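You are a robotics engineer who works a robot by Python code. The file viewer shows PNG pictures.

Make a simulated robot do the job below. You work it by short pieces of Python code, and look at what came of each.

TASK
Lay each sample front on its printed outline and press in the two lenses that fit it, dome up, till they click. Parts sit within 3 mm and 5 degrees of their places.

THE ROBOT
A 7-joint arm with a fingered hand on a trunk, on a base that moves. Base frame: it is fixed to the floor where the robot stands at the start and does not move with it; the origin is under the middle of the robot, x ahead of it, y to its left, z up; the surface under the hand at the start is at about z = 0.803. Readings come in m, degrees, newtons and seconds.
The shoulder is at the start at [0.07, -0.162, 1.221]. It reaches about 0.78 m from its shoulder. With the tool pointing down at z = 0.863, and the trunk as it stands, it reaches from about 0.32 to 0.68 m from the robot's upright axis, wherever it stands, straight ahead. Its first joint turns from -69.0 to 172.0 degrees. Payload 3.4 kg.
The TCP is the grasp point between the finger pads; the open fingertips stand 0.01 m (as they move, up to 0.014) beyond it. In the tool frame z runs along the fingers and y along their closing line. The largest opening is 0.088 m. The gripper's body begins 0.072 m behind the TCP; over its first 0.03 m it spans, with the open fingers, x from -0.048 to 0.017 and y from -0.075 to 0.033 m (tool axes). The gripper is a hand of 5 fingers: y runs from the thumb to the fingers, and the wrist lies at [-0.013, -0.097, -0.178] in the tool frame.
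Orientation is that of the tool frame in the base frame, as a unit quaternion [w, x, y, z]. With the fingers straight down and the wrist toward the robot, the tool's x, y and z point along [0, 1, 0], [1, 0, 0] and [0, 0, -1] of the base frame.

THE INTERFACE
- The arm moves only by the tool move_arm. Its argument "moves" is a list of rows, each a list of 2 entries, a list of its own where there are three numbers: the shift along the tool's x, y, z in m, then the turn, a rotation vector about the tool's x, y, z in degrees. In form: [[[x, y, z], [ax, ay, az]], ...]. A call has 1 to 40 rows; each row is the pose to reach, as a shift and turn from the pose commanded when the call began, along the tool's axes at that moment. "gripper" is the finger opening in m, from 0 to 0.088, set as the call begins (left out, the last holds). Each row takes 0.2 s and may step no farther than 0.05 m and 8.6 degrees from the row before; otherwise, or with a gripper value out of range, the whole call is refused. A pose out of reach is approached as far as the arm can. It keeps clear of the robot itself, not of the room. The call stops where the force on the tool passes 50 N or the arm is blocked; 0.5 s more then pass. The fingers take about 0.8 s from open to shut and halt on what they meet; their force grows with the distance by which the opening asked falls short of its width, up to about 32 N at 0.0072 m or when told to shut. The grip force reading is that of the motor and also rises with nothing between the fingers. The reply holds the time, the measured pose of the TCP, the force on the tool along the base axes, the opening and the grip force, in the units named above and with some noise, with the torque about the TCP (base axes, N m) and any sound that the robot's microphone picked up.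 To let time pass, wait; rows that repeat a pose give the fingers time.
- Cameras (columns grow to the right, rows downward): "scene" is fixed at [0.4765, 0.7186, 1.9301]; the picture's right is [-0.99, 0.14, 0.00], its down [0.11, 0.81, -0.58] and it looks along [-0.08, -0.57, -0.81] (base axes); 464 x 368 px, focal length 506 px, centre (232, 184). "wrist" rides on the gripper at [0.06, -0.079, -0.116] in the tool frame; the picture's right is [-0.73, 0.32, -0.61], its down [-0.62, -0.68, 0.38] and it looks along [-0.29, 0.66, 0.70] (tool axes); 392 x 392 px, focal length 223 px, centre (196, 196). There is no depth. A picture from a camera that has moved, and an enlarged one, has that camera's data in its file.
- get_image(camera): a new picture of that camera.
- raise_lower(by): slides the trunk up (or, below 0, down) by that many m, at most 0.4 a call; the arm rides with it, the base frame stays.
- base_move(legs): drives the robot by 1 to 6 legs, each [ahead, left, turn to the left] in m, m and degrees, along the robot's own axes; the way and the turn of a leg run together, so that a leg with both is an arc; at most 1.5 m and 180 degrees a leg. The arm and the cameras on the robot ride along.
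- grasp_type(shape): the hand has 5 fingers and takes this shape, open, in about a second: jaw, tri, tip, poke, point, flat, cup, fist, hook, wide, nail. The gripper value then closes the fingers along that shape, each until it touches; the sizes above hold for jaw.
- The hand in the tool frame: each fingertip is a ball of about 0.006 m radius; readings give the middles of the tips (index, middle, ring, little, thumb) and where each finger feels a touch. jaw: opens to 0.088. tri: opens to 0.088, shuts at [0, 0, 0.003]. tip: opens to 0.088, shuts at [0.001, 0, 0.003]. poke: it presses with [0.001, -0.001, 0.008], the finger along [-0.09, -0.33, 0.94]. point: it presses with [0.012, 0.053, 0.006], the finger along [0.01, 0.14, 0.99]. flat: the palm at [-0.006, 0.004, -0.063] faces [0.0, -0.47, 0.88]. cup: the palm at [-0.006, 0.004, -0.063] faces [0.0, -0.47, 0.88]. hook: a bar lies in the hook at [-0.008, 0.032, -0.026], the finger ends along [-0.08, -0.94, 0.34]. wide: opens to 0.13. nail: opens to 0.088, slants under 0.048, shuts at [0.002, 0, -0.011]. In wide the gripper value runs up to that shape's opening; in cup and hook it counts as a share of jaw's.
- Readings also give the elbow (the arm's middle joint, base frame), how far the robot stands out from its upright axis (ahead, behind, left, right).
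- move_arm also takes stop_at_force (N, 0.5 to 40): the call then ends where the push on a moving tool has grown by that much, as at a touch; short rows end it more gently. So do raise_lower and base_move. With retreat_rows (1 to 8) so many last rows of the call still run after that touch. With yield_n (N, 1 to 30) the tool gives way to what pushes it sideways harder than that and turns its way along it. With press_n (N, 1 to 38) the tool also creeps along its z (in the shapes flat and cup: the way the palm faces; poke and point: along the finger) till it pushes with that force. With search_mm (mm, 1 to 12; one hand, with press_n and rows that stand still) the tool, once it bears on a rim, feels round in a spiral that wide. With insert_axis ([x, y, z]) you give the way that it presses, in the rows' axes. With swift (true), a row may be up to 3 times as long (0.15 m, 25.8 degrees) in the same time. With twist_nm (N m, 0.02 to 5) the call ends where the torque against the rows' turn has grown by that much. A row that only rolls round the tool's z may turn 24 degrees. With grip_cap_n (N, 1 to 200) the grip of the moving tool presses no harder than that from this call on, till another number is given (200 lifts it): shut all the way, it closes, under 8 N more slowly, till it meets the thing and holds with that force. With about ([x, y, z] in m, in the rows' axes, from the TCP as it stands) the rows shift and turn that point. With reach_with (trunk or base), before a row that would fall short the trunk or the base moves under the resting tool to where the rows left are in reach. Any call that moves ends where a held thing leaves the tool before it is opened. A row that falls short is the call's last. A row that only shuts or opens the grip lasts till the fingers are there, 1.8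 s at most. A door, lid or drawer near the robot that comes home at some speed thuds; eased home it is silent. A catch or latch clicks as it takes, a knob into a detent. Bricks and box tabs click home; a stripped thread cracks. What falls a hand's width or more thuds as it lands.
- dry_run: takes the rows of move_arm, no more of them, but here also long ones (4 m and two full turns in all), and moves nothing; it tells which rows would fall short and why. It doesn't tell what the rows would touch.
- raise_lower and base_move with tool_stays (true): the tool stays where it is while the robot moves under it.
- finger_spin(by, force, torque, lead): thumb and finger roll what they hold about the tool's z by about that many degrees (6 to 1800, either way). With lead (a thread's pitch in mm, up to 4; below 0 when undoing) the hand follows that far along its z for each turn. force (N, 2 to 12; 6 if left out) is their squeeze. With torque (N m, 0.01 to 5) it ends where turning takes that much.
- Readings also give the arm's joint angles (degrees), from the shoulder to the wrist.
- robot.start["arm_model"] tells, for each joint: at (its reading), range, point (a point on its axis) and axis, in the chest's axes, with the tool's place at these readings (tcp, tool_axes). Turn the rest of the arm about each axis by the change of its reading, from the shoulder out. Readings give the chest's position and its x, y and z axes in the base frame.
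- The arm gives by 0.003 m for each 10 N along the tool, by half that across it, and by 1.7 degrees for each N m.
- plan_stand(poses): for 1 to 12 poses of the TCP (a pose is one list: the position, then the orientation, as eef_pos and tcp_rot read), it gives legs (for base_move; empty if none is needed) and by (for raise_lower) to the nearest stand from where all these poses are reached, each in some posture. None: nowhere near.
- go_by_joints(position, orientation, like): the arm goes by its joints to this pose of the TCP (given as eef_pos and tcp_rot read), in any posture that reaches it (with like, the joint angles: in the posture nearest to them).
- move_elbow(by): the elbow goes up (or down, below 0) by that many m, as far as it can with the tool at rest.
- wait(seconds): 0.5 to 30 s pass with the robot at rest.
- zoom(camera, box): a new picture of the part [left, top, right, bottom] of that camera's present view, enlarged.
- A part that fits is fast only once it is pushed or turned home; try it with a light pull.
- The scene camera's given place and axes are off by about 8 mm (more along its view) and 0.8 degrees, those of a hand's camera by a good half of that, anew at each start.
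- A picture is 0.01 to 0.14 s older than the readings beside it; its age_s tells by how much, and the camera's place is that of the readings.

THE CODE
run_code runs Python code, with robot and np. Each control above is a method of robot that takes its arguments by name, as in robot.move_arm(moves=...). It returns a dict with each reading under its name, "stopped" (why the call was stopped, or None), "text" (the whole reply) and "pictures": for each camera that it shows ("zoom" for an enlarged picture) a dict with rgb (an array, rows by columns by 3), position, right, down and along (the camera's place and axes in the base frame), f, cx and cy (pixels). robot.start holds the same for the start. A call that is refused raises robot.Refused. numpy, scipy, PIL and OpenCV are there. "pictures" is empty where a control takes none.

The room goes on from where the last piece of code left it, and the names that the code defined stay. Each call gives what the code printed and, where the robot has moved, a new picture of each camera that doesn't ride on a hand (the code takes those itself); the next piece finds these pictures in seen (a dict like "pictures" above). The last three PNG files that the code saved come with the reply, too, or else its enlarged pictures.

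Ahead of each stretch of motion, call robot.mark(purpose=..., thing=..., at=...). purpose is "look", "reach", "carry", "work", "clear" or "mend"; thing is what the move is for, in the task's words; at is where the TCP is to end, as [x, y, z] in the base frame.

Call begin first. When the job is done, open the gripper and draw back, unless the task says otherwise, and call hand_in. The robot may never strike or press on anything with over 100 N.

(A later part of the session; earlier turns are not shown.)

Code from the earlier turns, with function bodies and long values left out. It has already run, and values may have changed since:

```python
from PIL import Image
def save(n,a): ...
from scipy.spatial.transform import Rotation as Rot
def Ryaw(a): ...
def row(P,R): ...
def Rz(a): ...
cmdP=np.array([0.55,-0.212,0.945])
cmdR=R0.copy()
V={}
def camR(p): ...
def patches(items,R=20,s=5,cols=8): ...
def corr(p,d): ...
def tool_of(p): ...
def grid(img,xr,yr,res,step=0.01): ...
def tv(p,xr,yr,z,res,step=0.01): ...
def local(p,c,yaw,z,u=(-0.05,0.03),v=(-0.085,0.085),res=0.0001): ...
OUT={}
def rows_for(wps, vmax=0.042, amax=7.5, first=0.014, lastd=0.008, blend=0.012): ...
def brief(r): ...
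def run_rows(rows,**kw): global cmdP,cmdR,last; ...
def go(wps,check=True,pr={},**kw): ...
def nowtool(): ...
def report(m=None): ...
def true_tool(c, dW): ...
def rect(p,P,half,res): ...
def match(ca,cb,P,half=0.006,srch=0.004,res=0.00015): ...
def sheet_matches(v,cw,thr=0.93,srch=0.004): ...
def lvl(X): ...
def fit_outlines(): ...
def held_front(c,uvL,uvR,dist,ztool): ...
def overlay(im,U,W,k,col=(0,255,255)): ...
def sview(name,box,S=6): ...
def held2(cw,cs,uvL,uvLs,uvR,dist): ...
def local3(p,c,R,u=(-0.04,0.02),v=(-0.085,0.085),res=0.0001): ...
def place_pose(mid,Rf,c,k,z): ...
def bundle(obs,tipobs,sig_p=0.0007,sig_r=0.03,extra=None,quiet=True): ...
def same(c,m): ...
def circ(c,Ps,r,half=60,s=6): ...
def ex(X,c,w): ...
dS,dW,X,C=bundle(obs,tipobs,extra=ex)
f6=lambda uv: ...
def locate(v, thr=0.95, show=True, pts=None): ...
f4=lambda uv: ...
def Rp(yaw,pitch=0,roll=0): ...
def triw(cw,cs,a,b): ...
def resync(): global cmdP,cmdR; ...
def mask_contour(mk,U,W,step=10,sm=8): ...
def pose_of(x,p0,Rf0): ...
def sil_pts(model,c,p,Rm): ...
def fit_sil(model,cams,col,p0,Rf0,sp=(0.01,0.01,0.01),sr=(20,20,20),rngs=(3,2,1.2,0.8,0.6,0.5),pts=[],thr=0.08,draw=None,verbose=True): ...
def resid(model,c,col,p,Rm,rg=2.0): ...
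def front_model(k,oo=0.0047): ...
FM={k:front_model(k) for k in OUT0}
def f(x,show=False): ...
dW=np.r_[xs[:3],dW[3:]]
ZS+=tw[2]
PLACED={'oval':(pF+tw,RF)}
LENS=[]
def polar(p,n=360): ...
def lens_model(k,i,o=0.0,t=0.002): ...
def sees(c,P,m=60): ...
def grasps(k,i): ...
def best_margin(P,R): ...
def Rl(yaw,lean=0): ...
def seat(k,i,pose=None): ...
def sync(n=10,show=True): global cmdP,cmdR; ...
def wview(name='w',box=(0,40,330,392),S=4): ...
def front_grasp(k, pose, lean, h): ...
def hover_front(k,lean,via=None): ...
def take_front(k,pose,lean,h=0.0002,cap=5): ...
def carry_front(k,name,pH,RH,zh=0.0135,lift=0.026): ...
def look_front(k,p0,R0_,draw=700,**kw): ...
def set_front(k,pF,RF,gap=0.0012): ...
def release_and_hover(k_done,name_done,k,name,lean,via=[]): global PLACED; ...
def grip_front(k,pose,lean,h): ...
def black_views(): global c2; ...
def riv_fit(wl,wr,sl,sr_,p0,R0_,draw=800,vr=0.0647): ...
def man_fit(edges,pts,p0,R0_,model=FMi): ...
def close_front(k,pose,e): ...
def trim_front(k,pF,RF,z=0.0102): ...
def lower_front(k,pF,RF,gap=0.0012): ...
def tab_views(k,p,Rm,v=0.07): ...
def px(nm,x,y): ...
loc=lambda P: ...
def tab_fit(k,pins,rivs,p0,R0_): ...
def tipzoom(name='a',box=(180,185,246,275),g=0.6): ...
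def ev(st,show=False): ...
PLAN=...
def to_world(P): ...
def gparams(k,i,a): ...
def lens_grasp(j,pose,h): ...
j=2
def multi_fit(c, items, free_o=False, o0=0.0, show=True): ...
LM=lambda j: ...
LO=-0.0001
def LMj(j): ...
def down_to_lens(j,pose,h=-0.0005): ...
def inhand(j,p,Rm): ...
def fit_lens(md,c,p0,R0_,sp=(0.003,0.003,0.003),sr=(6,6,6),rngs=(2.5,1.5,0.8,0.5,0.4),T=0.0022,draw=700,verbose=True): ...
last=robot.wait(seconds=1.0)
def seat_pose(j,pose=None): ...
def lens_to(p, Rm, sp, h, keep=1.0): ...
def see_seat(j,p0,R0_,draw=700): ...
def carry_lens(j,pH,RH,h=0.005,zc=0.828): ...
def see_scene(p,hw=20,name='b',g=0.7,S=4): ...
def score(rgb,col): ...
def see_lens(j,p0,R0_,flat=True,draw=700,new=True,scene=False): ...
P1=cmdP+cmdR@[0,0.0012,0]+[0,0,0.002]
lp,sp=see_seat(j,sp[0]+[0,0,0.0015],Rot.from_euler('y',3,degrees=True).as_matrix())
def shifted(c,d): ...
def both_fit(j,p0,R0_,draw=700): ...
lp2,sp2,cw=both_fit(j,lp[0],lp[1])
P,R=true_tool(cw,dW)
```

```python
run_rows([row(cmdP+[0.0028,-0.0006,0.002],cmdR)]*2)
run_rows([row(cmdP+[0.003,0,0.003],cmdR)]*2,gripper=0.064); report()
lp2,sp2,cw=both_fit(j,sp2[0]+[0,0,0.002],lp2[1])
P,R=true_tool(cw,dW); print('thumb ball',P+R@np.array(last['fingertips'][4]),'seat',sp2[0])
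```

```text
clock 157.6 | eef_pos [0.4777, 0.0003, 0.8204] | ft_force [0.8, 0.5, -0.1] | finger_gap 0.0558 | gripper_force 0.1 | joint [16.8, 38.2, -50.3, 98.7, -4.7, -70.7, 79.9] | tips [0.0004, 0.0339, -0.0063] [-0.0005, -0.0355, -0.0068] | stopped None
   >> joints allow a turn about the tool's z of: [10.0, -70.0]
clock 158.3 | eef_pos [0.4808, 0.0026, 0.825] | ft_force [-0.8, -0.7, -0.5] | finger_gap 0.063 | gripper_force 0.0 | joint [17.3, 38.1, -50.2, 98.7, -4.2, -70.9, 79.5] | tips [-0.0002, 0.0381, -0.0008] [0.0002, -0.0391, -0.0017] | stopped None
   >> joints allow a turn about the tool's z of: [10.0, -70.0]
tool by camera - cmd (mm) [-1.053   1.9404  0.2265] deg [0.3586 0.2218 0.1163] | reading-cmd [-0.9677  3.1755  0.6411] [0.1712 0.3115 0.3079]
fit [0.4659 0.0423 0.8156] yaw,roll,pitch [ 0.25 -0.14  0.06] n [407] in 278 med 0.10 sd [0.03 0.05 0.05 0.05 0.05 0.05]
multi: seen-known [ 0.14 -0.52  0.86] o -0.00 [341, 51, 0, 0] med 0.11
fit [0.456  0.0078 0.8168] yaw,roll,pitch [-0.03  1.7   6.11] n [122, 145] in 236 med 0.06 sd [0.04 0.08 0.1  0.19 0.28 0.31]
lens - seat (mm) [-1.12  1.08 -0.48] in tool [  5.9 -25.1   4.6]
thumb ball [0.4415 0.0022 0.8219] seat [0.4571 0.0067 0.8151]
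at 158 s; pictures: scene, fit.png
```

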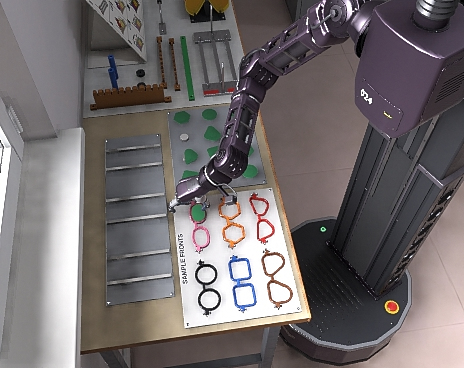

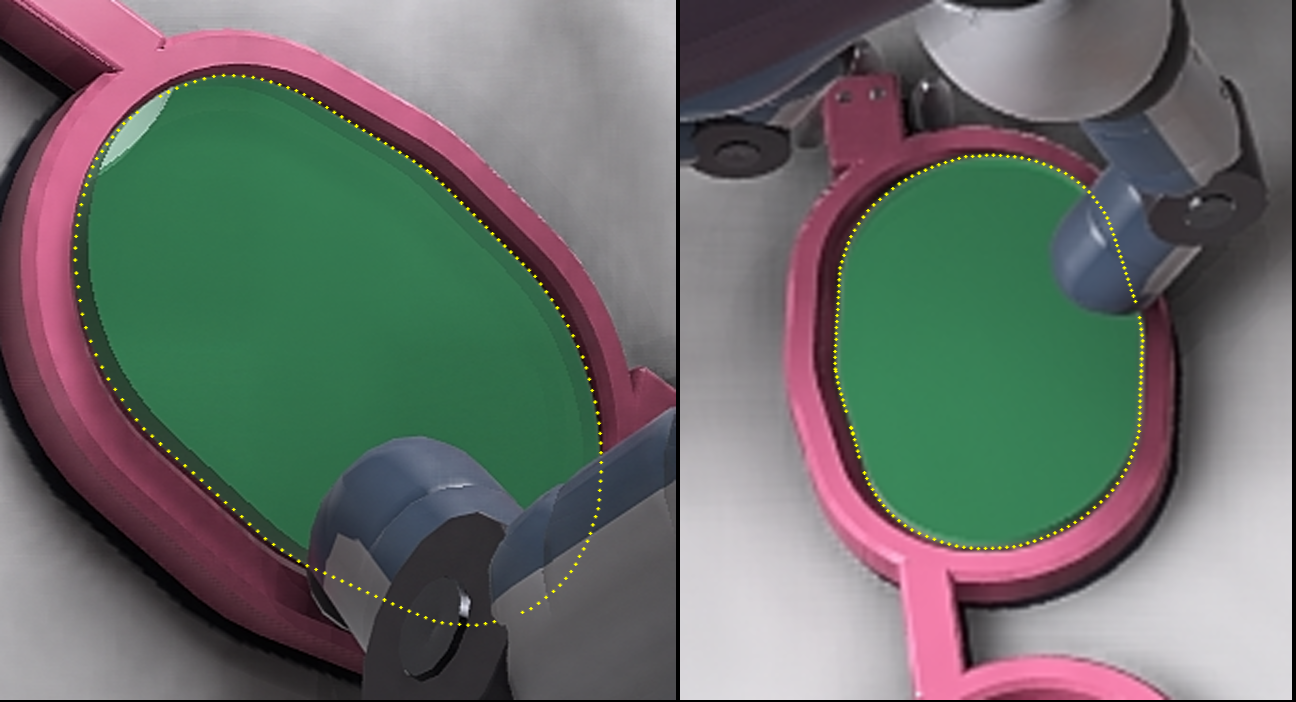

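```python
run_rows([row(cmdP+[0,0,0.003],cmdR),row(cmdP+[0,0,0.007],cmdR)]); report()
lp2,sp2,cw=both_fit(j,lp2[0],lp2[1])
P,R=true_tool(cw,dW); print('thumb ball',P+R@np.array(last['fingertips'][4]),'seat',sp2[0])
```

```text
clock 159.2 | eef_pos [0.4807, 0.0009, 0.8321] | ft_force [0.9, 0.7, -0.2] | finger_gap 0.064 | gripper_force 0.2 | joint [17.4, 38.9, -49.7, 100.5, -3.5, -72.1, 78.9] | tips [-0.0002, 0.0381, -0.0008] [0.0002, -0.0391, -0.0017] | stopped None
   >> joints allow a turn about the tool's z of: [10.0, -70.0]
tool by camera - cmd (mm) [-0.6319  1.3075  2.2054] deg [0.3015 0.2754 0.2283] | reading-cmd [-1.0677  1.4755  0.7411] [0.1712 0.3115 0.3079]
fit [0.4658 0.0424 0.8156] yaw,roll,pitch [ 0.2  -0.13  0.06] n [392] in 281 med 0.09 sd [0.03 0.05 0.05 0.04 0.05 0.05]
multi: seen-known [0.36 0.02 1.37] o -0.00 [343, 56, 0, 0] med 0.14
fit [0.4571 0.0068 0.8152] yaw,roll,pitch [1.68 0.95 2.02] n [138, 150] in 271 med 0.07 sd [0.04 0.07 0.11 0.19 0.33 0.3 ]
lens - seat (mm) [ 0.07 -0.05 -2.06] in tool [  6.3 -25.   14.7]
thumb ball [0.4417 0.0009 0.8304] seat [0.4571 0.0068 0.8151]
at 159 s; pictures: scene, fit.png
```

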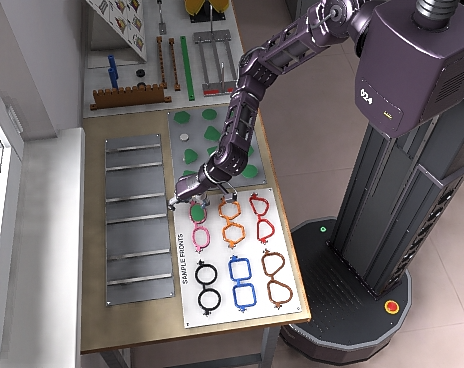

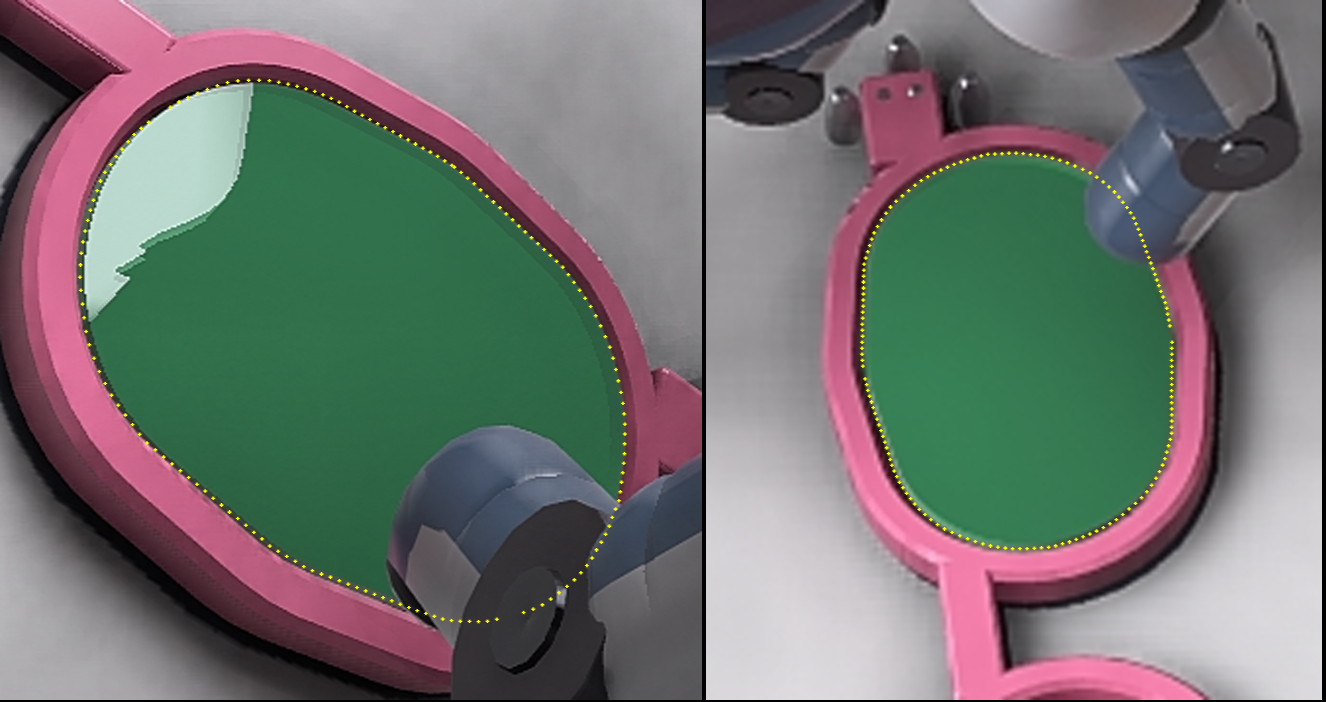

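```python
ps=sp2[0]; TT=np.array([0.0002,0.0005,0.0])
Rp_=Ryaw(8.5); Pp=np.r_[ps[:2],0.830]-Rp_@TT
robot.mark(purpose='work',thing='oval lens',at=[float(Pp[0]),float(Pp[1]),0.824])
last=robot.grasp_type(shape='tip'); brief(last)
go([(cmdP*0.5+Pp*0.5+[0,0,0.004],Rp_),(Pp+[0,0,0.002],Rp_)],gripper=0.001,grip_cap_n=10,pr=dict(first=0.006,lastd=0.004,amax=3)); report()
wview(box=(60,110,280,330),S=5); save('a',V['w']['rgb']); see_scene(ps)
```

```text
clock 160.1 | eef_pos [0.4808, 0.001, 0.8319] | ft_force [-1.0, -0.6, 1.1] | finger_gap 0.0821 | gripper_force 0.2 | joint [17.4, 38.8, -49.7, 100.5, -3.5, -72.1, 78.9] | tips [-0.0001, 0.0493, 0.0023] [0.0009, -0.0502, 0.0006] | stopped None
clock 162.4 | eef_pos [0.4563, 0.0073, 0.832] | ft_force [0.0, -0.2, 0.9] | finger_gap 0.0185 | gripper_force 0.1 | joint [17.1, 42.2, -50.8, 104.3, 4.5, -68.2, 72.5] | tips [-0.0002, 0.0132, 0.0032] [-0.0002, -0.0178, 0.0017] | stopped None
   >> joints allow a turn about the tool's z of: [10.0, -60.0]
tool by camera - cmd (mm) [-1.3038  0.2991  0.8097] deg [ 0.2766  0.2406 -0.0829] | reading-cmd [-0.2929  0.7628  0.    ] [ 0.2245  0.2605 -0.0631]
at 163 s; pictures: scene, a.png, b.png
```

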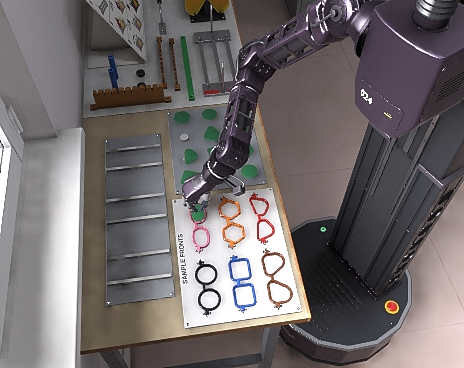

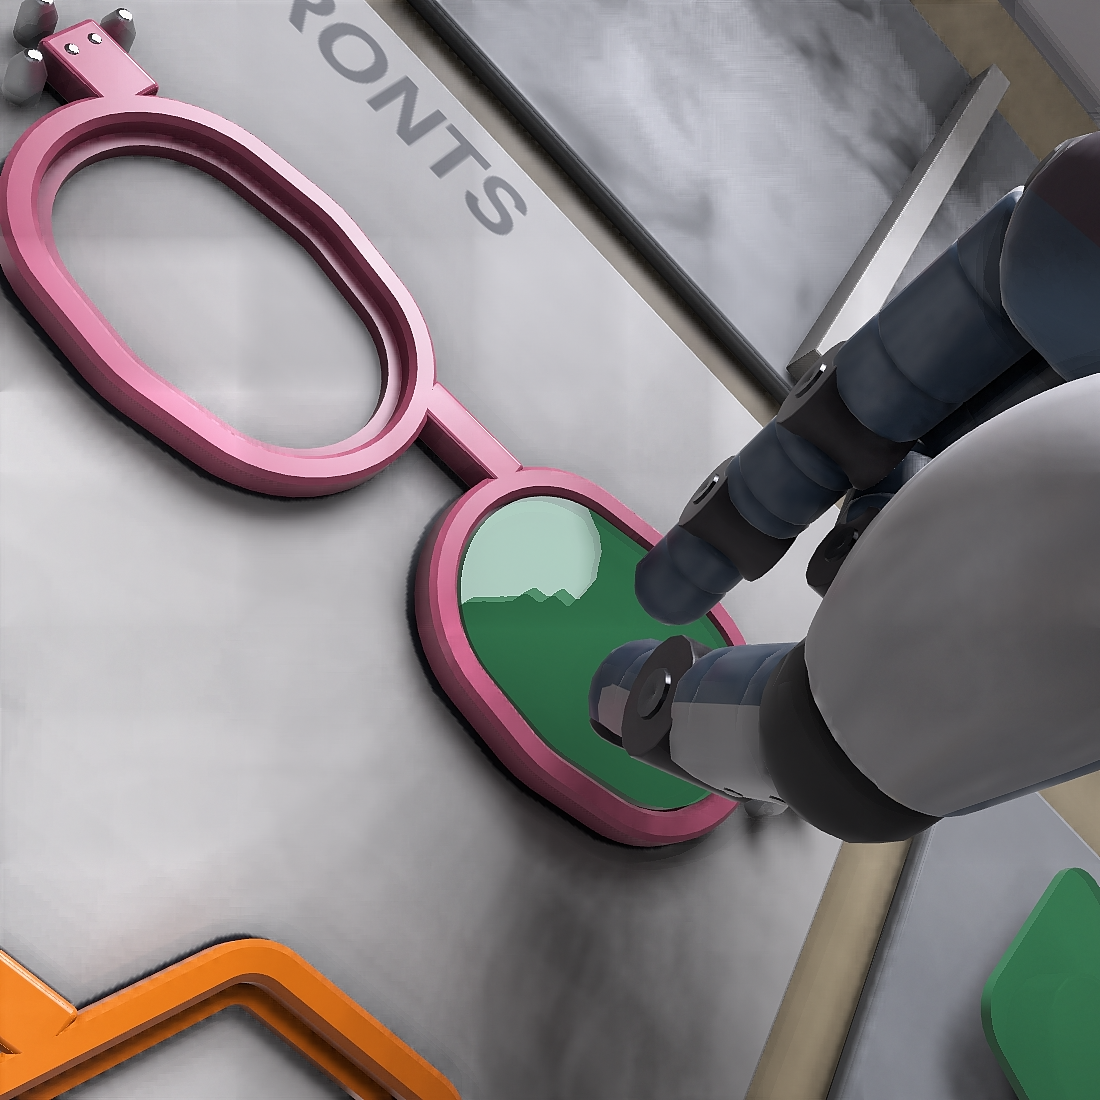

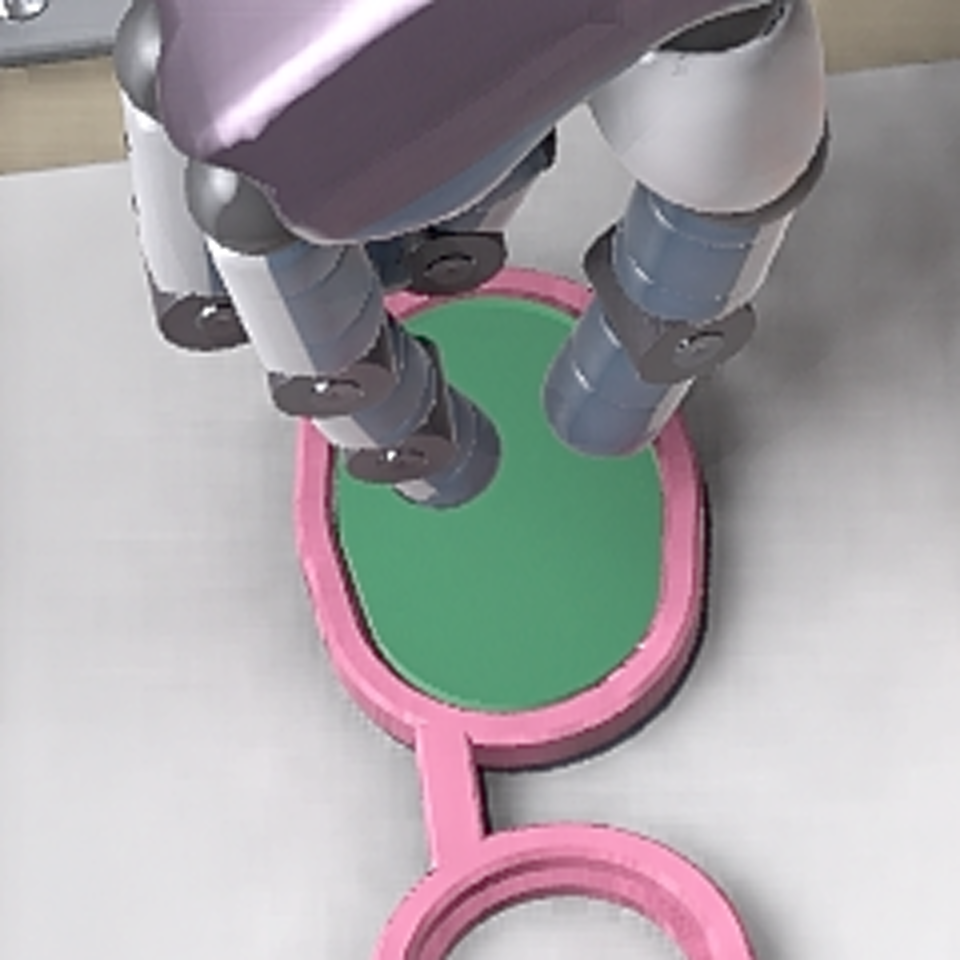

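```python
run_rows([row(cmdP+[0.0005,0,-0.003],cmdR)]+[row(cmdP+[0.0008,0,-0.004],cmdR)]*5,press_n=12); print(last['text']); sync()
wview(box=(60,110,280,330),S=5); save('a',V['w']['rgb']); see_scene(ps)
```

```text
clock 164.7 | eef_pos [0.4555, 0.0094, 0.824] | ft_force [-4.6, 2.9, 10.5] | finger_gap 0.0 | gripper_force 10.5 | joint [16.8, 41.2, -50.9, 102.0, 3.8, -66.2, 72.6] | tips [0.0042, -0.0005, 0.0018] [-0.0023, -0.0043, 0.0018] | stopped None
   >> mean force: [-3.2, 0.64, 11.74]
   >> touch: [-, -, -, -, [0.0005, -0.0062, 0.0076]]
   >> joints allow a turn about the tool's z of: [20.0, -60.0]
   >> heard: snap
clock: 164.7
eef_pos: [0.4555, 0.0094, 0.824]
tcp_rot: [-0.005, 0.652, 0.758, 0.003]
ft_force: [-4.6, 2.9, 10.5]
mean force: [-3.2, 0.64, 11.74]
torque: [0.01, 0.13, 0.01]
finger_gap: 0.0
gripper_force: 10.5
shape: tip
fingertips: [[0.0042, -0.0005, 0.0018], [-0.0066, -0.0021, -0.048], [-0.0213, -0.005, -0.053], [-0.0305, -0.0056, -0.0581], [-0.0023, -0.0043, 0.0018]]
touch: [-, -, -, -, [0.0005, -0.0062, 0.0076]]
joint angles: [16.8, 41.2, -50.9, 102.0, 3.8, -66.2, 72.6]
elbow: [0.2605, -0.2497, 1.0618]
joints allow a turn about the tool's z of: [20.0, -60.0]
trunk travel left (down, up): [-0.779, 0.161]
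robot x, y, heading: [-0.0301, -0.0013, 24.6]
stands out: [0.481, 0.261, 0.261, 0.425]
chest position: [-0.0309, -0.006, 1.2929]
chest axes: [[0.9061, 0.4231, 0.0016], [-0.4231, 0.9061, 0.0003], [-0.0013, -0.001, 1.0]]
heard: snap
sync: change [  0.8562   0.6328 -13.3979] [ 0.2569 -0.6551 -0.1532] reading-cmd [-2.7491  2.23    9.3979] rms 2.27
at 165 s; pictures: scene, a.png, b.png
```

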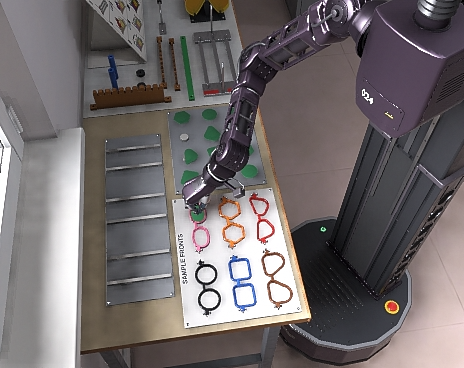

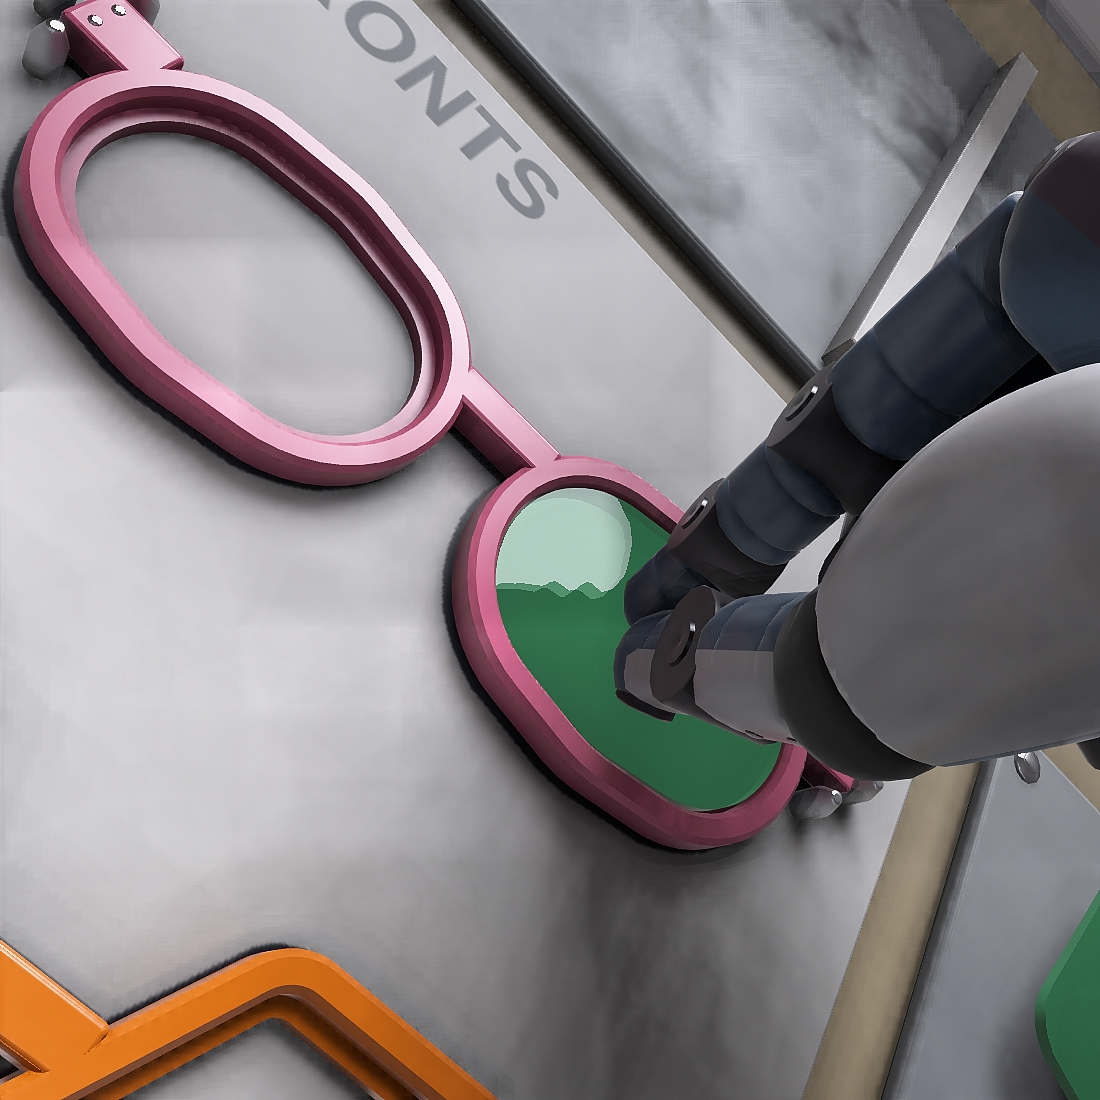

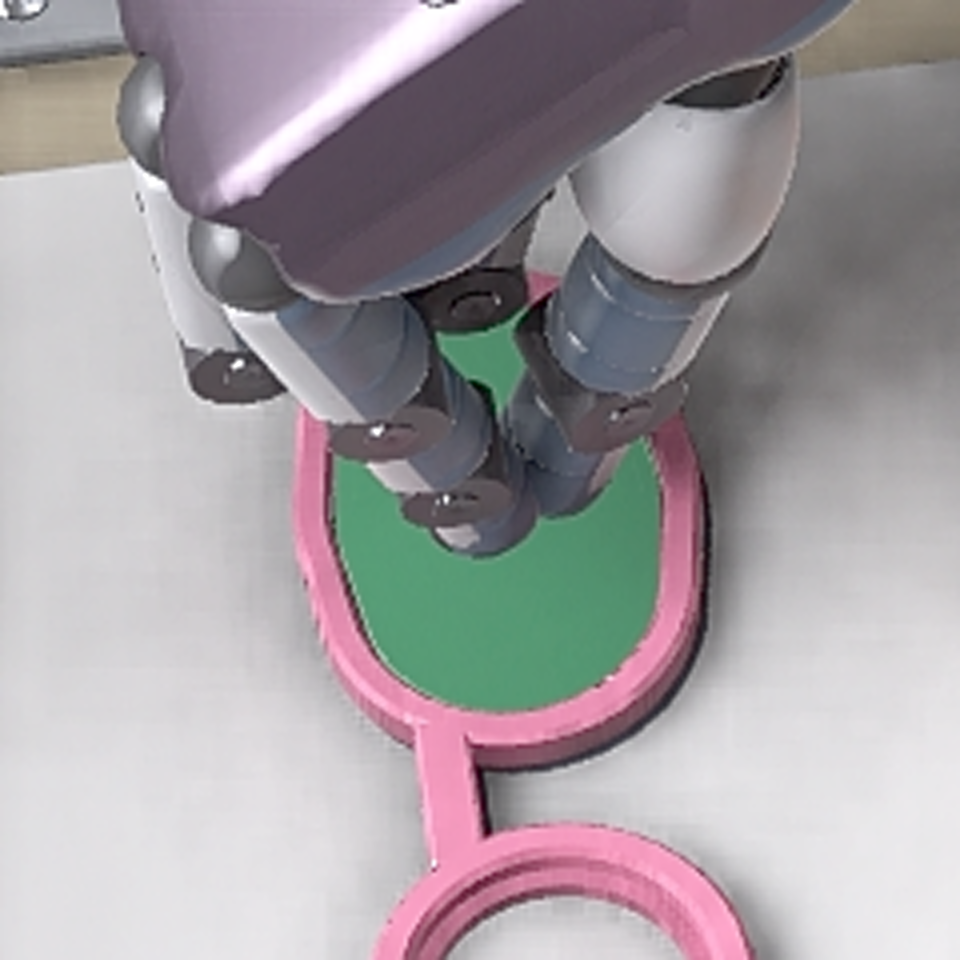

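```python
PLAN.update({6:('round',1,30),10:('round',0,40)})
TM=np.array([0.0001,-0.0008,0.0024]); NAME={'oval':'oval','square':'square','hex':'hexagon','round':'round','cat':'cat-eye','avi':'aviator'}
def lens_grasp(j,pose,h):
    # pads' middle h above the middle of the lens's edge
    k,i,a=PLAN[j]; p,Rm=pose; yw=Rot.from_matrix(Rm).as_euler('ZXY',degrees=True)[0]; R=Rp(a+yw,-1.2,0)
    return p+Rz(yw)@gparams(k,i,a)[0]+[0,0,-0.0011+h]-R@TM,R
def width(j): return float(gparams(*PLAN[j])[1])
def to_lens(j,zc=0.846,up=0.012):
    P,R=lens_grasp(j,(LENS[j]['p'],LENS[j]['R']),0.0135); d=P-cmdP; d[2]=0; d/=np.linalg.norm(d)
    robot.mark(purpose='reach',thing=NAME[PLAN[j][0]]+' lens',at=[float(P[0]),float(P[1]),float(P[2]-0.0135)])
    z0=last['eef_pos'][2]
    if cmdP[2]<z0-0.003: run_rows([row(np.r_[cmdP[:2],z0],cmdR),row(np.r_[cmdP[:2],z0+0.008],cmdR)])
    go([(np.r_[(cmdP+d*0.03)[:2],zc],cmdR),(np.r_[(P-d*0.035)[:2],zc],R),(P,R)],gripper=round(width(j)+0.009,4),pr=dict(first=0.014,lastd=0.009)); sync(); report()
    p,Rm=see_lens(j,LENS[j]['p'],LENS[j]['R']); print('seen-known',(p-LENS[j]['p'])*1e3,'elbow',last['elbow']); return p,Rm
def check_seated(j,name='b'):
    k,i,a=PLAN[j]; see_scene(np.r_[OUT[k][0],ZS],hw=39,name=name,g=0.9,S=2)
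    PLACED[k]=fit_sil(FM[k],[C['s1']],k,*PLACED[k],sp=(0.001,0.001,0.00005),sr=(0.05,0.05,0.5),rngs=(1.5,1,0.7,0.5),verbose=False); sp=seat_pose(j)
    p,Rm=fit_sil(lens_model(k,i,LO,0.0),[C['s1']],'hue',sp[0],sp[1],sp=(0.002,0.002,0.00001),sr=(0.05,0.05,3),rngs=(2,1.2,0.8,0.6),verbose=False)
    print('scene: front off',np.round((PLACED[k][0][:2]-OUT[k][0])*1e3,2),'lens off seat (as if level with the rim top)',np.round((p-sp[0])[:2]*1e3,2),'yaw %.1f'%Rot.from_matrix(Rm@sp[1].T).as_euler('ZXY',degrees=True)[0])
DONE=[2]
j=11; pose=to_lens(j); check_seated(2)
```

```text
clock 165.9 | eef_pos [0.4568, 0.008, 0.8345] | ft_force [0.3, 0.1, 0.5] | finger_gap 0.0 | gripper_force 10.2 | joint [17.2, 42.0, -50.3, 104.6, 4.8, -68.8, 71.8] | tips [0.0024, 0.0019, 0.003] [-0.0039, -0.0029, 0.0019] | stopped None
   >> joints allow a turn about the tool's z of: [10.0, -60.0]
clock 169.3 | eef_pos [0.3052, -0.3359, 0.8384] | ft_force [0.4, -0.1, 0.0] | finger_gap 0.0425 | gripper_force 0.1 | joint [-42.4, 88.2, -42.3, 117.2, -22.1, -59.8, 153.4] | tips [-0.0002, 0.0283, 0.0042] [0.0001, -0.0287, 0.0024] | stopped None
   >> joints allow a turn about the tool's z of: [70.0, -70.0]
sync: change [ 0.3735 -0.548   6.4118] [-0.1264  0.8885  0.2866] reading-cmd [ 1.2051 -1.0757  0.3722] rms 0.67
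tool by camera - cmd (mm) [ 0.6156 -2.1754 -0.4817] deg [-0.1464 -0.2259  0.1843] | reading-cmd [ 1.2051 -1.0757  0.3722] [-0.1666 -0.0369  0.1869]
lens [ 0.3024 -0.3336  0.8176] yaw,roll,pitch [-33.51   0.1   -0.12] n 139 / 165 in 130 med 0.03 sd [0.09 0.12 0.21 0.19 0.14 0.28]
seen-known [-0.796  -0.1657  0.835 ] elbow [0.2284, -0.4013, 1.2598]
scene: front off [ 0.7  -0.74] lens off seat (as if level with the rim top) [0.26 1.14] yaw 0.8
at 169 s; pictures: scene, fit.png, b.png
```

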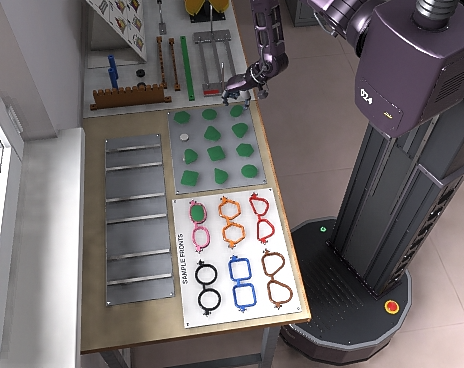

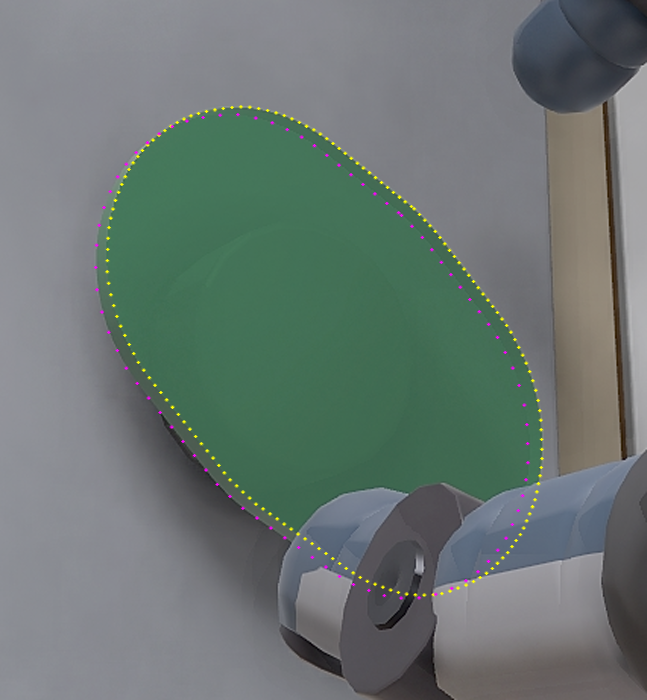

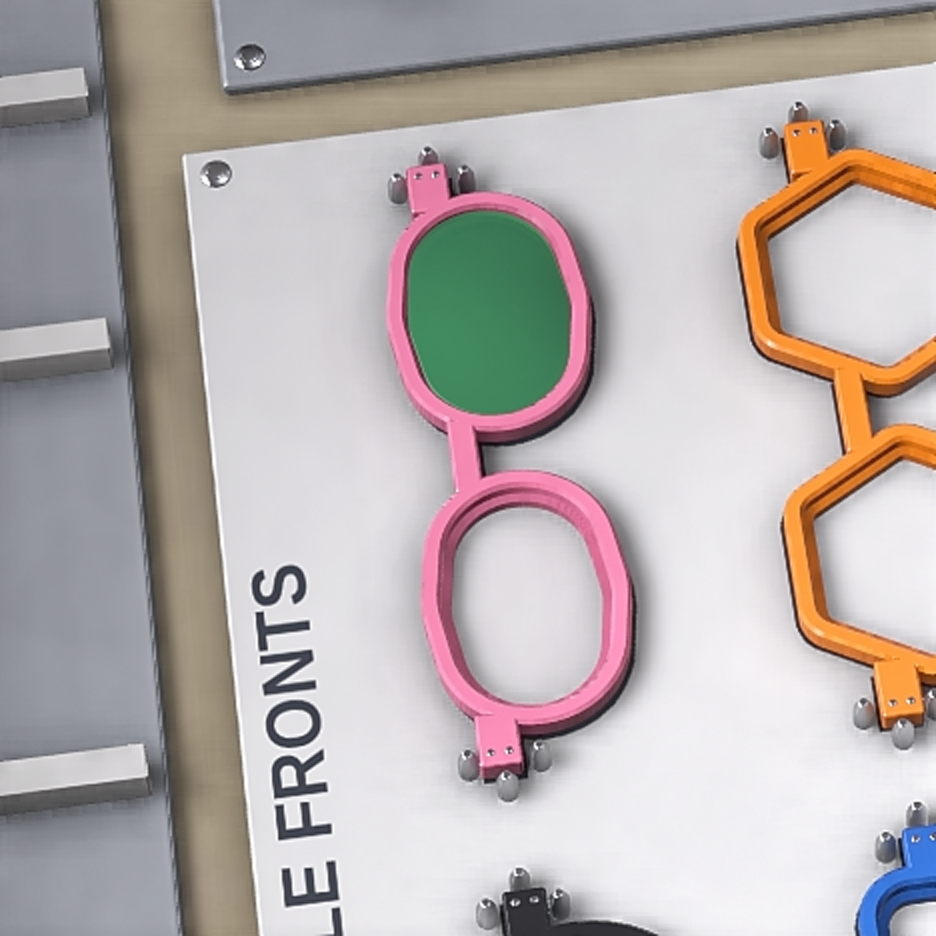

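```python
pose,e=down_to_lens(j,pose,h=0.0002)
tipzoom('a',box=(140,170,230,290))
```

```text
clock 171.0 | eef_pos [0.3026, -0.3312, 0.8179] | ft_force [0.6, 0.6, -0.8] | finger_gap 0.0425 | gripper_force 0.1 | joint [-41.0, 82.9, -41.7, 113.9, -23.2, -58.8, 150.6] | tips [-0.0002, 0.0283, 0.0042] [0.0001, -0.0287, 0.0024] | stopped None
   >> joints allow a turn about the tool's z of: [70.0, -70.0]
lens [ 0.3019 -0.3325  0.8166] yaw,roll,pitch [-33.42   0.14  -0.15] n 130 / 165 in 124 med 0.03 sd [0.13 0.16 0.24 0.19 0.15 0.33]
tool - wanted (tool axes, mm) [ 1.0947 -1.3879  0.0571] deg [0.2652 0.3085 0.2607]
at 171 s; pictures: scene, fit.png
```

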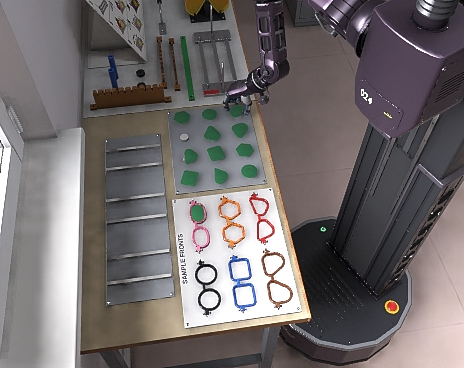

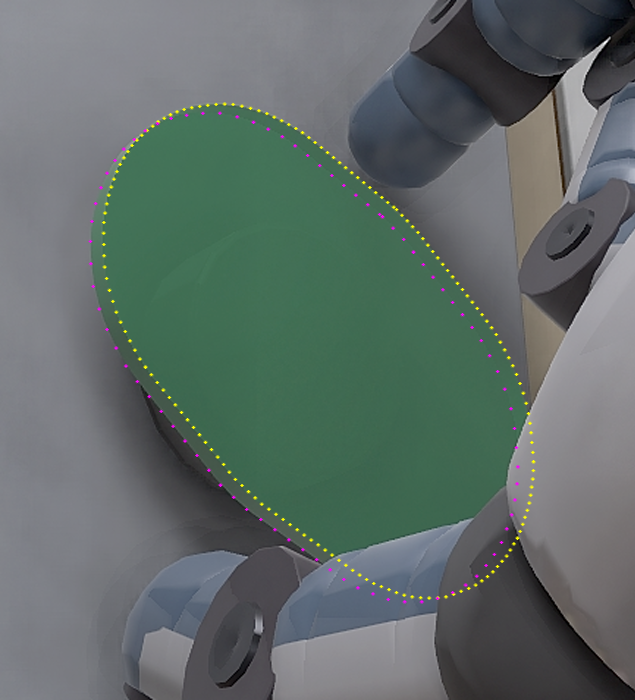

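```python
run_rows([row(cmdP,cmdR)],gripper=0.0,grip_cap_n=2.5)
pH,RH=see_lens(j,*pose,flat=False); inhand(j,pH,RH)
k,i,a=PLAN[j]; ps,_=seat_pose(j)
t=last.get('touch'); ok=t is not None and isinstance(t[0],list) and isinstance(t[4],list) and last['finger_gap']>0.028
if ok:
    robot.mark(purpose='carry',thing='oval lens',at=[float(ps[0]),float(ps[1]),0.823])
    run_rows([row(cmdP+[0,0,0.002],cmdR),row(cmdP+[0,0,0.006],cmdR)])
    pH,RH=see_lens(j,pH+[0,0,0.005],RH,flat=False); inhand(j,pH,RH)
```

```text
clock 172.1 | eef_pos [0.3025, -0.3313, 0.818] | ft_force [-0.5, -1.0, 0.7] | finger_gap 0.0322 | gripper_force 2.9 | joint [-41.0, 82.9, -41.7, 113.9, -23.2, -58.8, 150.6] | tips [-0.0004, 0.0223, 0.0029] [0.0002, -0.0231, 0.0021] | stopped None
   >> mean force: [0.19, -0.2, 0.05]
   >> touch: [[-0.0002, 0.0164, 0.0026], -, -, -, [0.0004, -0.0176, 0.0018]]
   >> joints allow a turn about the tool's z of: [70.0, -70.0]
lens [ 0.3011 -0.3325  0.8165] yaw,roll,pitch [-33.83  -0.02  -0.  ] n 113 / 165 in 98 med 0.03 sd [0.37 0.44 0.69 0.58 0.31 0.71]
grasp point (lens top edge) in tool [-1.26 -0.02  1.57] lens turn in tool [ 0.9 -0.3  0.1]
clock 173.0 | eef_pos [0.3025, -0.3317, 0.8253] | ft_force [0.5, -0.1, 0.4] | finger_gap 0.0321 | gripper_force 2.7 | joint [-41.7, 84.7, -41.8, 115.1, -23.1, -59.3, 152.0] | tips [-0.0004, 0.0223, 0.0029] [0.0004, -0.0218, 0.0024] | stopped None
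   >> touch: [[0.0, 0.0169, 0.0031], -, -, -, [-0.0003, -0.0172, 0.0016]]
   >> joints allow a turn about the tool's z of: [70.0, -70.0]
lens [ 0.3031 -0.3338  0.8239] yaw,roll,pitch [-33.73   0.07  -0.16] n 113 / 165 in 100 med 0.03 sd [0.29 0.36 0.56 0.56 0.24 0.7 ]
grasp point (lens top edge) in tool [-1.4   0.23  1.79] lens turn in tool [ 0.9 -0.3 -0.1]
at 173 s; pictures: scene, fit.png
```

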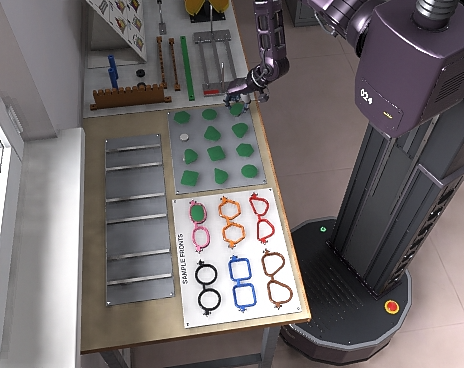

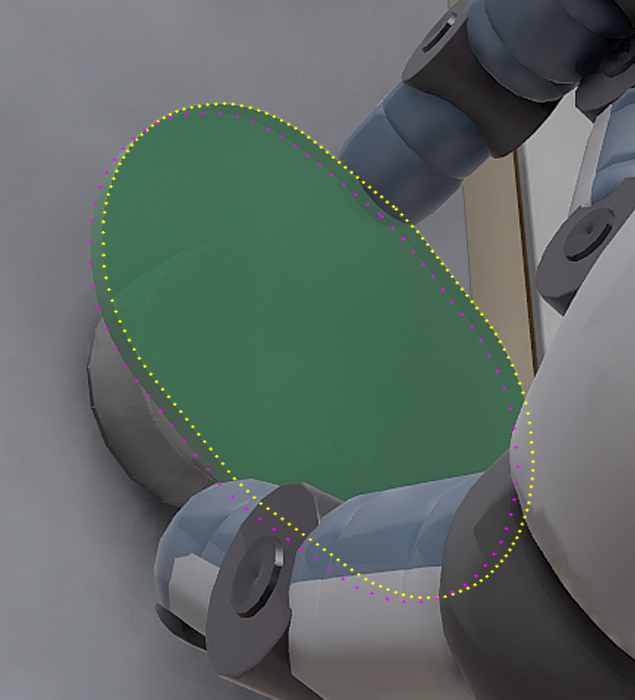

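```python
def see_seat(j,p0,R0_,draw=700):
    # lens and seat from both cameras; the wrist camera is placed by the fronts that it sees
    k,i,a=PLAN[j]; wview(box=(0,40,330,392),S=4); see_scene(np.r_[OUT[k][0],ZS],hw=39,name=None)
    cw=C['w']; x=multi_fit(cw,[((lambda o,k=kk:FM[k]),kk,*PLACED[kk]) for kk in PLACED if (kk!='round' or k=='round') and np.linalg.norm(PLACED[kk][0][:2]-cw['position'][:2])<0.17])
    C['w']=cw=shifted(cw,x[:3]); sp=seat_pose(j); md=lens_model(k,i,LO,0.0022)
    p1,R1=fit_sil(md,[cw],'hue',p0,R0_,sp=(0.003,)*3,sr=(8,8,8),rngs=(3,2,1.2,0.8,0.6),verbose=False)
    p1,R1=fit_lens(LMj(j),cw,p1,R1,sr=(3,3,3),sp=(0.002,)*3,draw=None,rngs=(0.5,0.4,0.3,0.3),verbose=False)
    p,Rm=fit_sil(md,[cw,C['s1']],'hue',p1,R1,sp=(0.002,)*3,sr=(3,3,3),rngs=(2,1.2,0.8,0.6),draw=draw)
    for nm,pp,RR in (('wrist only',p1,R1),('both',p,Rm)): print('  lens - seat (mm)',nm,np.round((pp-sp[0]-[0,0,0.0022])*1e3,2),'turn',np.round(Rot.from_matrix(RR@sp[1].T).as_euler('ZXY',degrees=True),1))
    inhand(j,p,Rm); return (p,Rm),sp
def carry_lens(j,pH,RH,h=0.0085,zc=0.842):
    sp=seat_pose(j); P1,R1=lens_to(pH,RH,sp,h,keep=0.0); d=P1-cmdP; d[2]=0; d/=np.linalg.norm(d)
    go([(np.r_[cmdP[:2],max(cmdP[2],zc-0.009)]+d*0.002,cmdR),(np.r_[(cmdP+d*0.03)[:2],zc],cmdR),(np.r_[(P1-d*0.03)[:2],zc-0.002],R1),(P1,R1)],pr=dict(first=0.006,lastd=0.006,blend=0.006)); report()
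    return see_seat(j,sp[0]+[0,0,0.0022+h],sp[1])
lp,sp=carry_lens(j,pH,RH)
```

```text
clock 177.3 | eef_pos [0.4573, 0.0767, 0.8254] | ft_force [-0.3, -0.3, -0.2] | finger_gap 0.0299 | gripper_force 2.4 | joint [22.0, 30.4, -53.3, 96.4, -0.1, -71.6, 71.7] | tips [-0.0008, 0.0216, 0.0044] [-0.0008, -0.0231, 0.0035] | stopped None
   >> touch: [[-0.0001, 0.017, 0.0045], -, -, -, [-0.0027, -0.0172, 0.0032]]
   >> joints allow a turn about the tool's z of: [10.0, -70.0]
tool by camera - cmd (mm) [ 0.6264 -0.7994 -2.2725] deg [ 0.1065 -0.0124 -0.0241] | reading-cmd [ 0.8203 -1.701  -2.1867] [0.0955 0.0428 0.1159]
multi: seen-known [ 0.17  0.26 -1.31] o -0.00 [210, 184, 6, 0, 0] med 0.14
fit [0.4572 0.076  0.8241] yaw,roll,pitch [ 0.53 -2.43 -0.02] n [109, 137] in 149 med 0.12 sd [0.05 0.1  0.12 0.29 0.36 0.38]
  lens - seat (mm) wrist only [ 0.14 -1.53  7.24] turn [ 2.9 -0.1  0.8]
  lens - seat (mm) both [ 0.4  -1.59  6.83] turn [ 0.3 -2.4 -0. ]
grasp point (lens top edge) in tool [-1.91  0.08  2.47] lens turn in tool [ 1.2 -2.8 -0.4]
at 177 s; pictures: scene, fit.png
```

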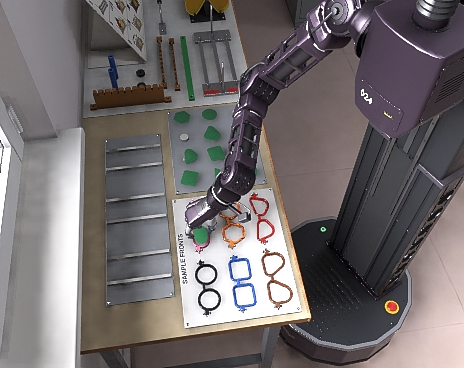

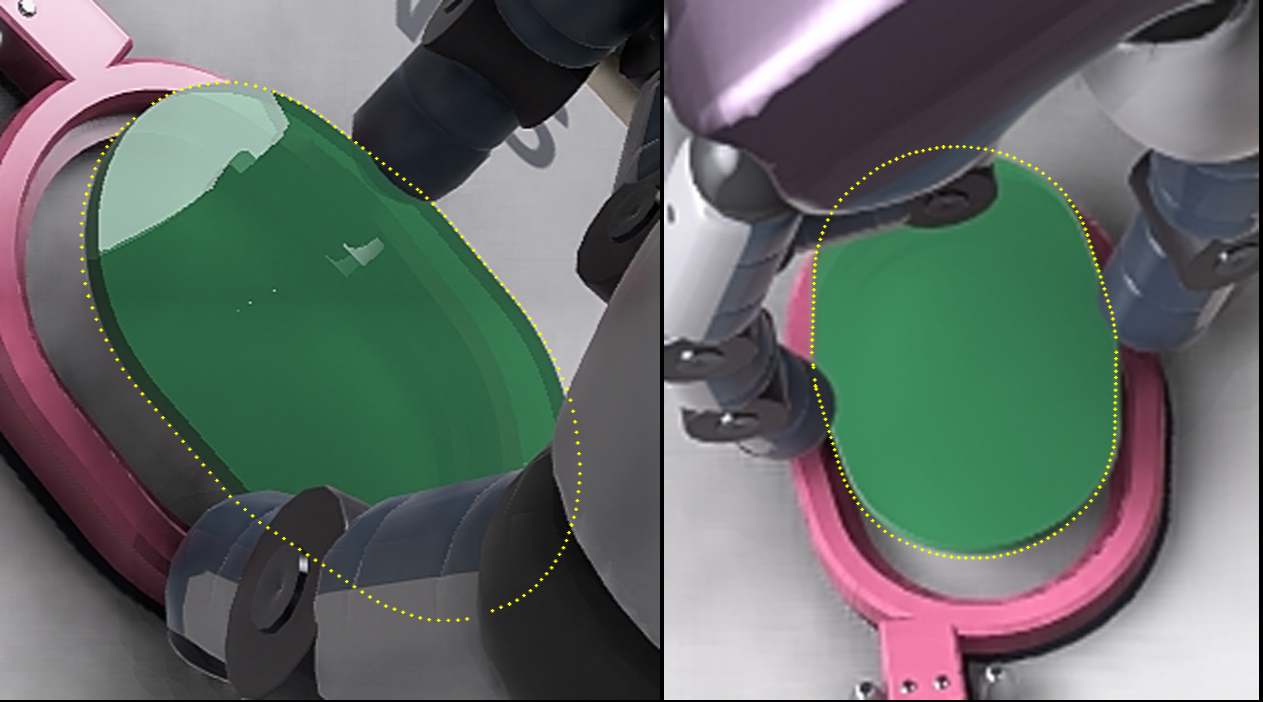

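```python
def see_seat(j,p0,R0_,draw=700,new=True):
    # lens and seat from both cameras; the wrist camera is placed by the fronts that it sees
    k,i,a=PLAN[j]
    if new:
        wview(box=(0,40,330,392),S=4); see_scene(np.r_[OUT[k][0],ZS],hw=39,name=None)
        cw=C['w']; x=multi_fit(cw,[((lambda o,k=kk:FM[k]),kk,*PLACED[kk]) for kk in PLACED if (kk!='round' or k=='round') and np.linalg.norm(PLACED[kk][0][:2]-cw['position'][:2])<0.17])
        C['w']=shifted(cw,x[:3])
    cw=C['w']; sp=seat_pose(j)
    p1,R1=fit_sil(lens_model(k,i,LO+0.0002,0.0022),[cw],'hue',p0,R0_,sp=(0.003,)*3,sr=(8,8,8),rngs=(3,2,1.2,0.8,0.6),verbose=False)
    p,Rm=fit_lens(LMj(j),cw,p1,R1,sr=(3,3,3),sp=(0.002,)*3,draw=draw,rngs=(0.5,0.4,0.3,0.3)); im=np.array(Image.open('fit.png'))
    p2,R2=fit_sil(lens_model(k,i,LO,0.0022),[C['s1']],'lens',p,Rm,sp=(0.002,0.002,0.00001),sr=(0.05,0.05,3),rngs=(2,1.2,0.8,0.6),draw=draw,verbose=False); im2=np.array(Image.open('fit.png'))
    save('fit',np.hstack([im[:draw-1],im2[:draw-1]]))
    for nm,pp,RR in (('outline',p1,R1),('edges  ',p,Rm),('scene  ',p2,R2)): print('  lens - seat (mm)',nm,np.round((pp-sp[0]-[0,0,0.0022])*1e3,2),'turn',np.round(Rot.from_matrix(RR@sp[1].T).as_euler('ZXY',degrees=True),1))
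    inhand(j,p,Rm); return (p,Rm),sp
lp,sp=see_seat(j,lp[0],lp[1],new=False,draw=800)
```

```text
lens [0.4574 0.0759 0.824 ] yaw,roll,pitch [ 2.91 -0.24  0.43] n 116 / 165 in 100 med 0.03 sd [0.55 0.18 0.7  0.47 0.48 0.7 ]
  lens - seat (mm) outline [ 1.2  -2.11  5.84] turn [ 2.3 -0.6  0.1]
  lens - seat (mm) edges   [ 0.54 -1.66  6.71] turn [ 2.7 -0.2  0.4]
  lens - seat (mm) scene   [ 0.4  -1.88  6.71] turn [ 3.1 -0.2  0.4]
grasp point (lens top edge) in tool [-2.    0.23  2.61] lens turn in tool [ 1.4 -0.6 -2.8]
at 177 s; pictures: fit.png
```

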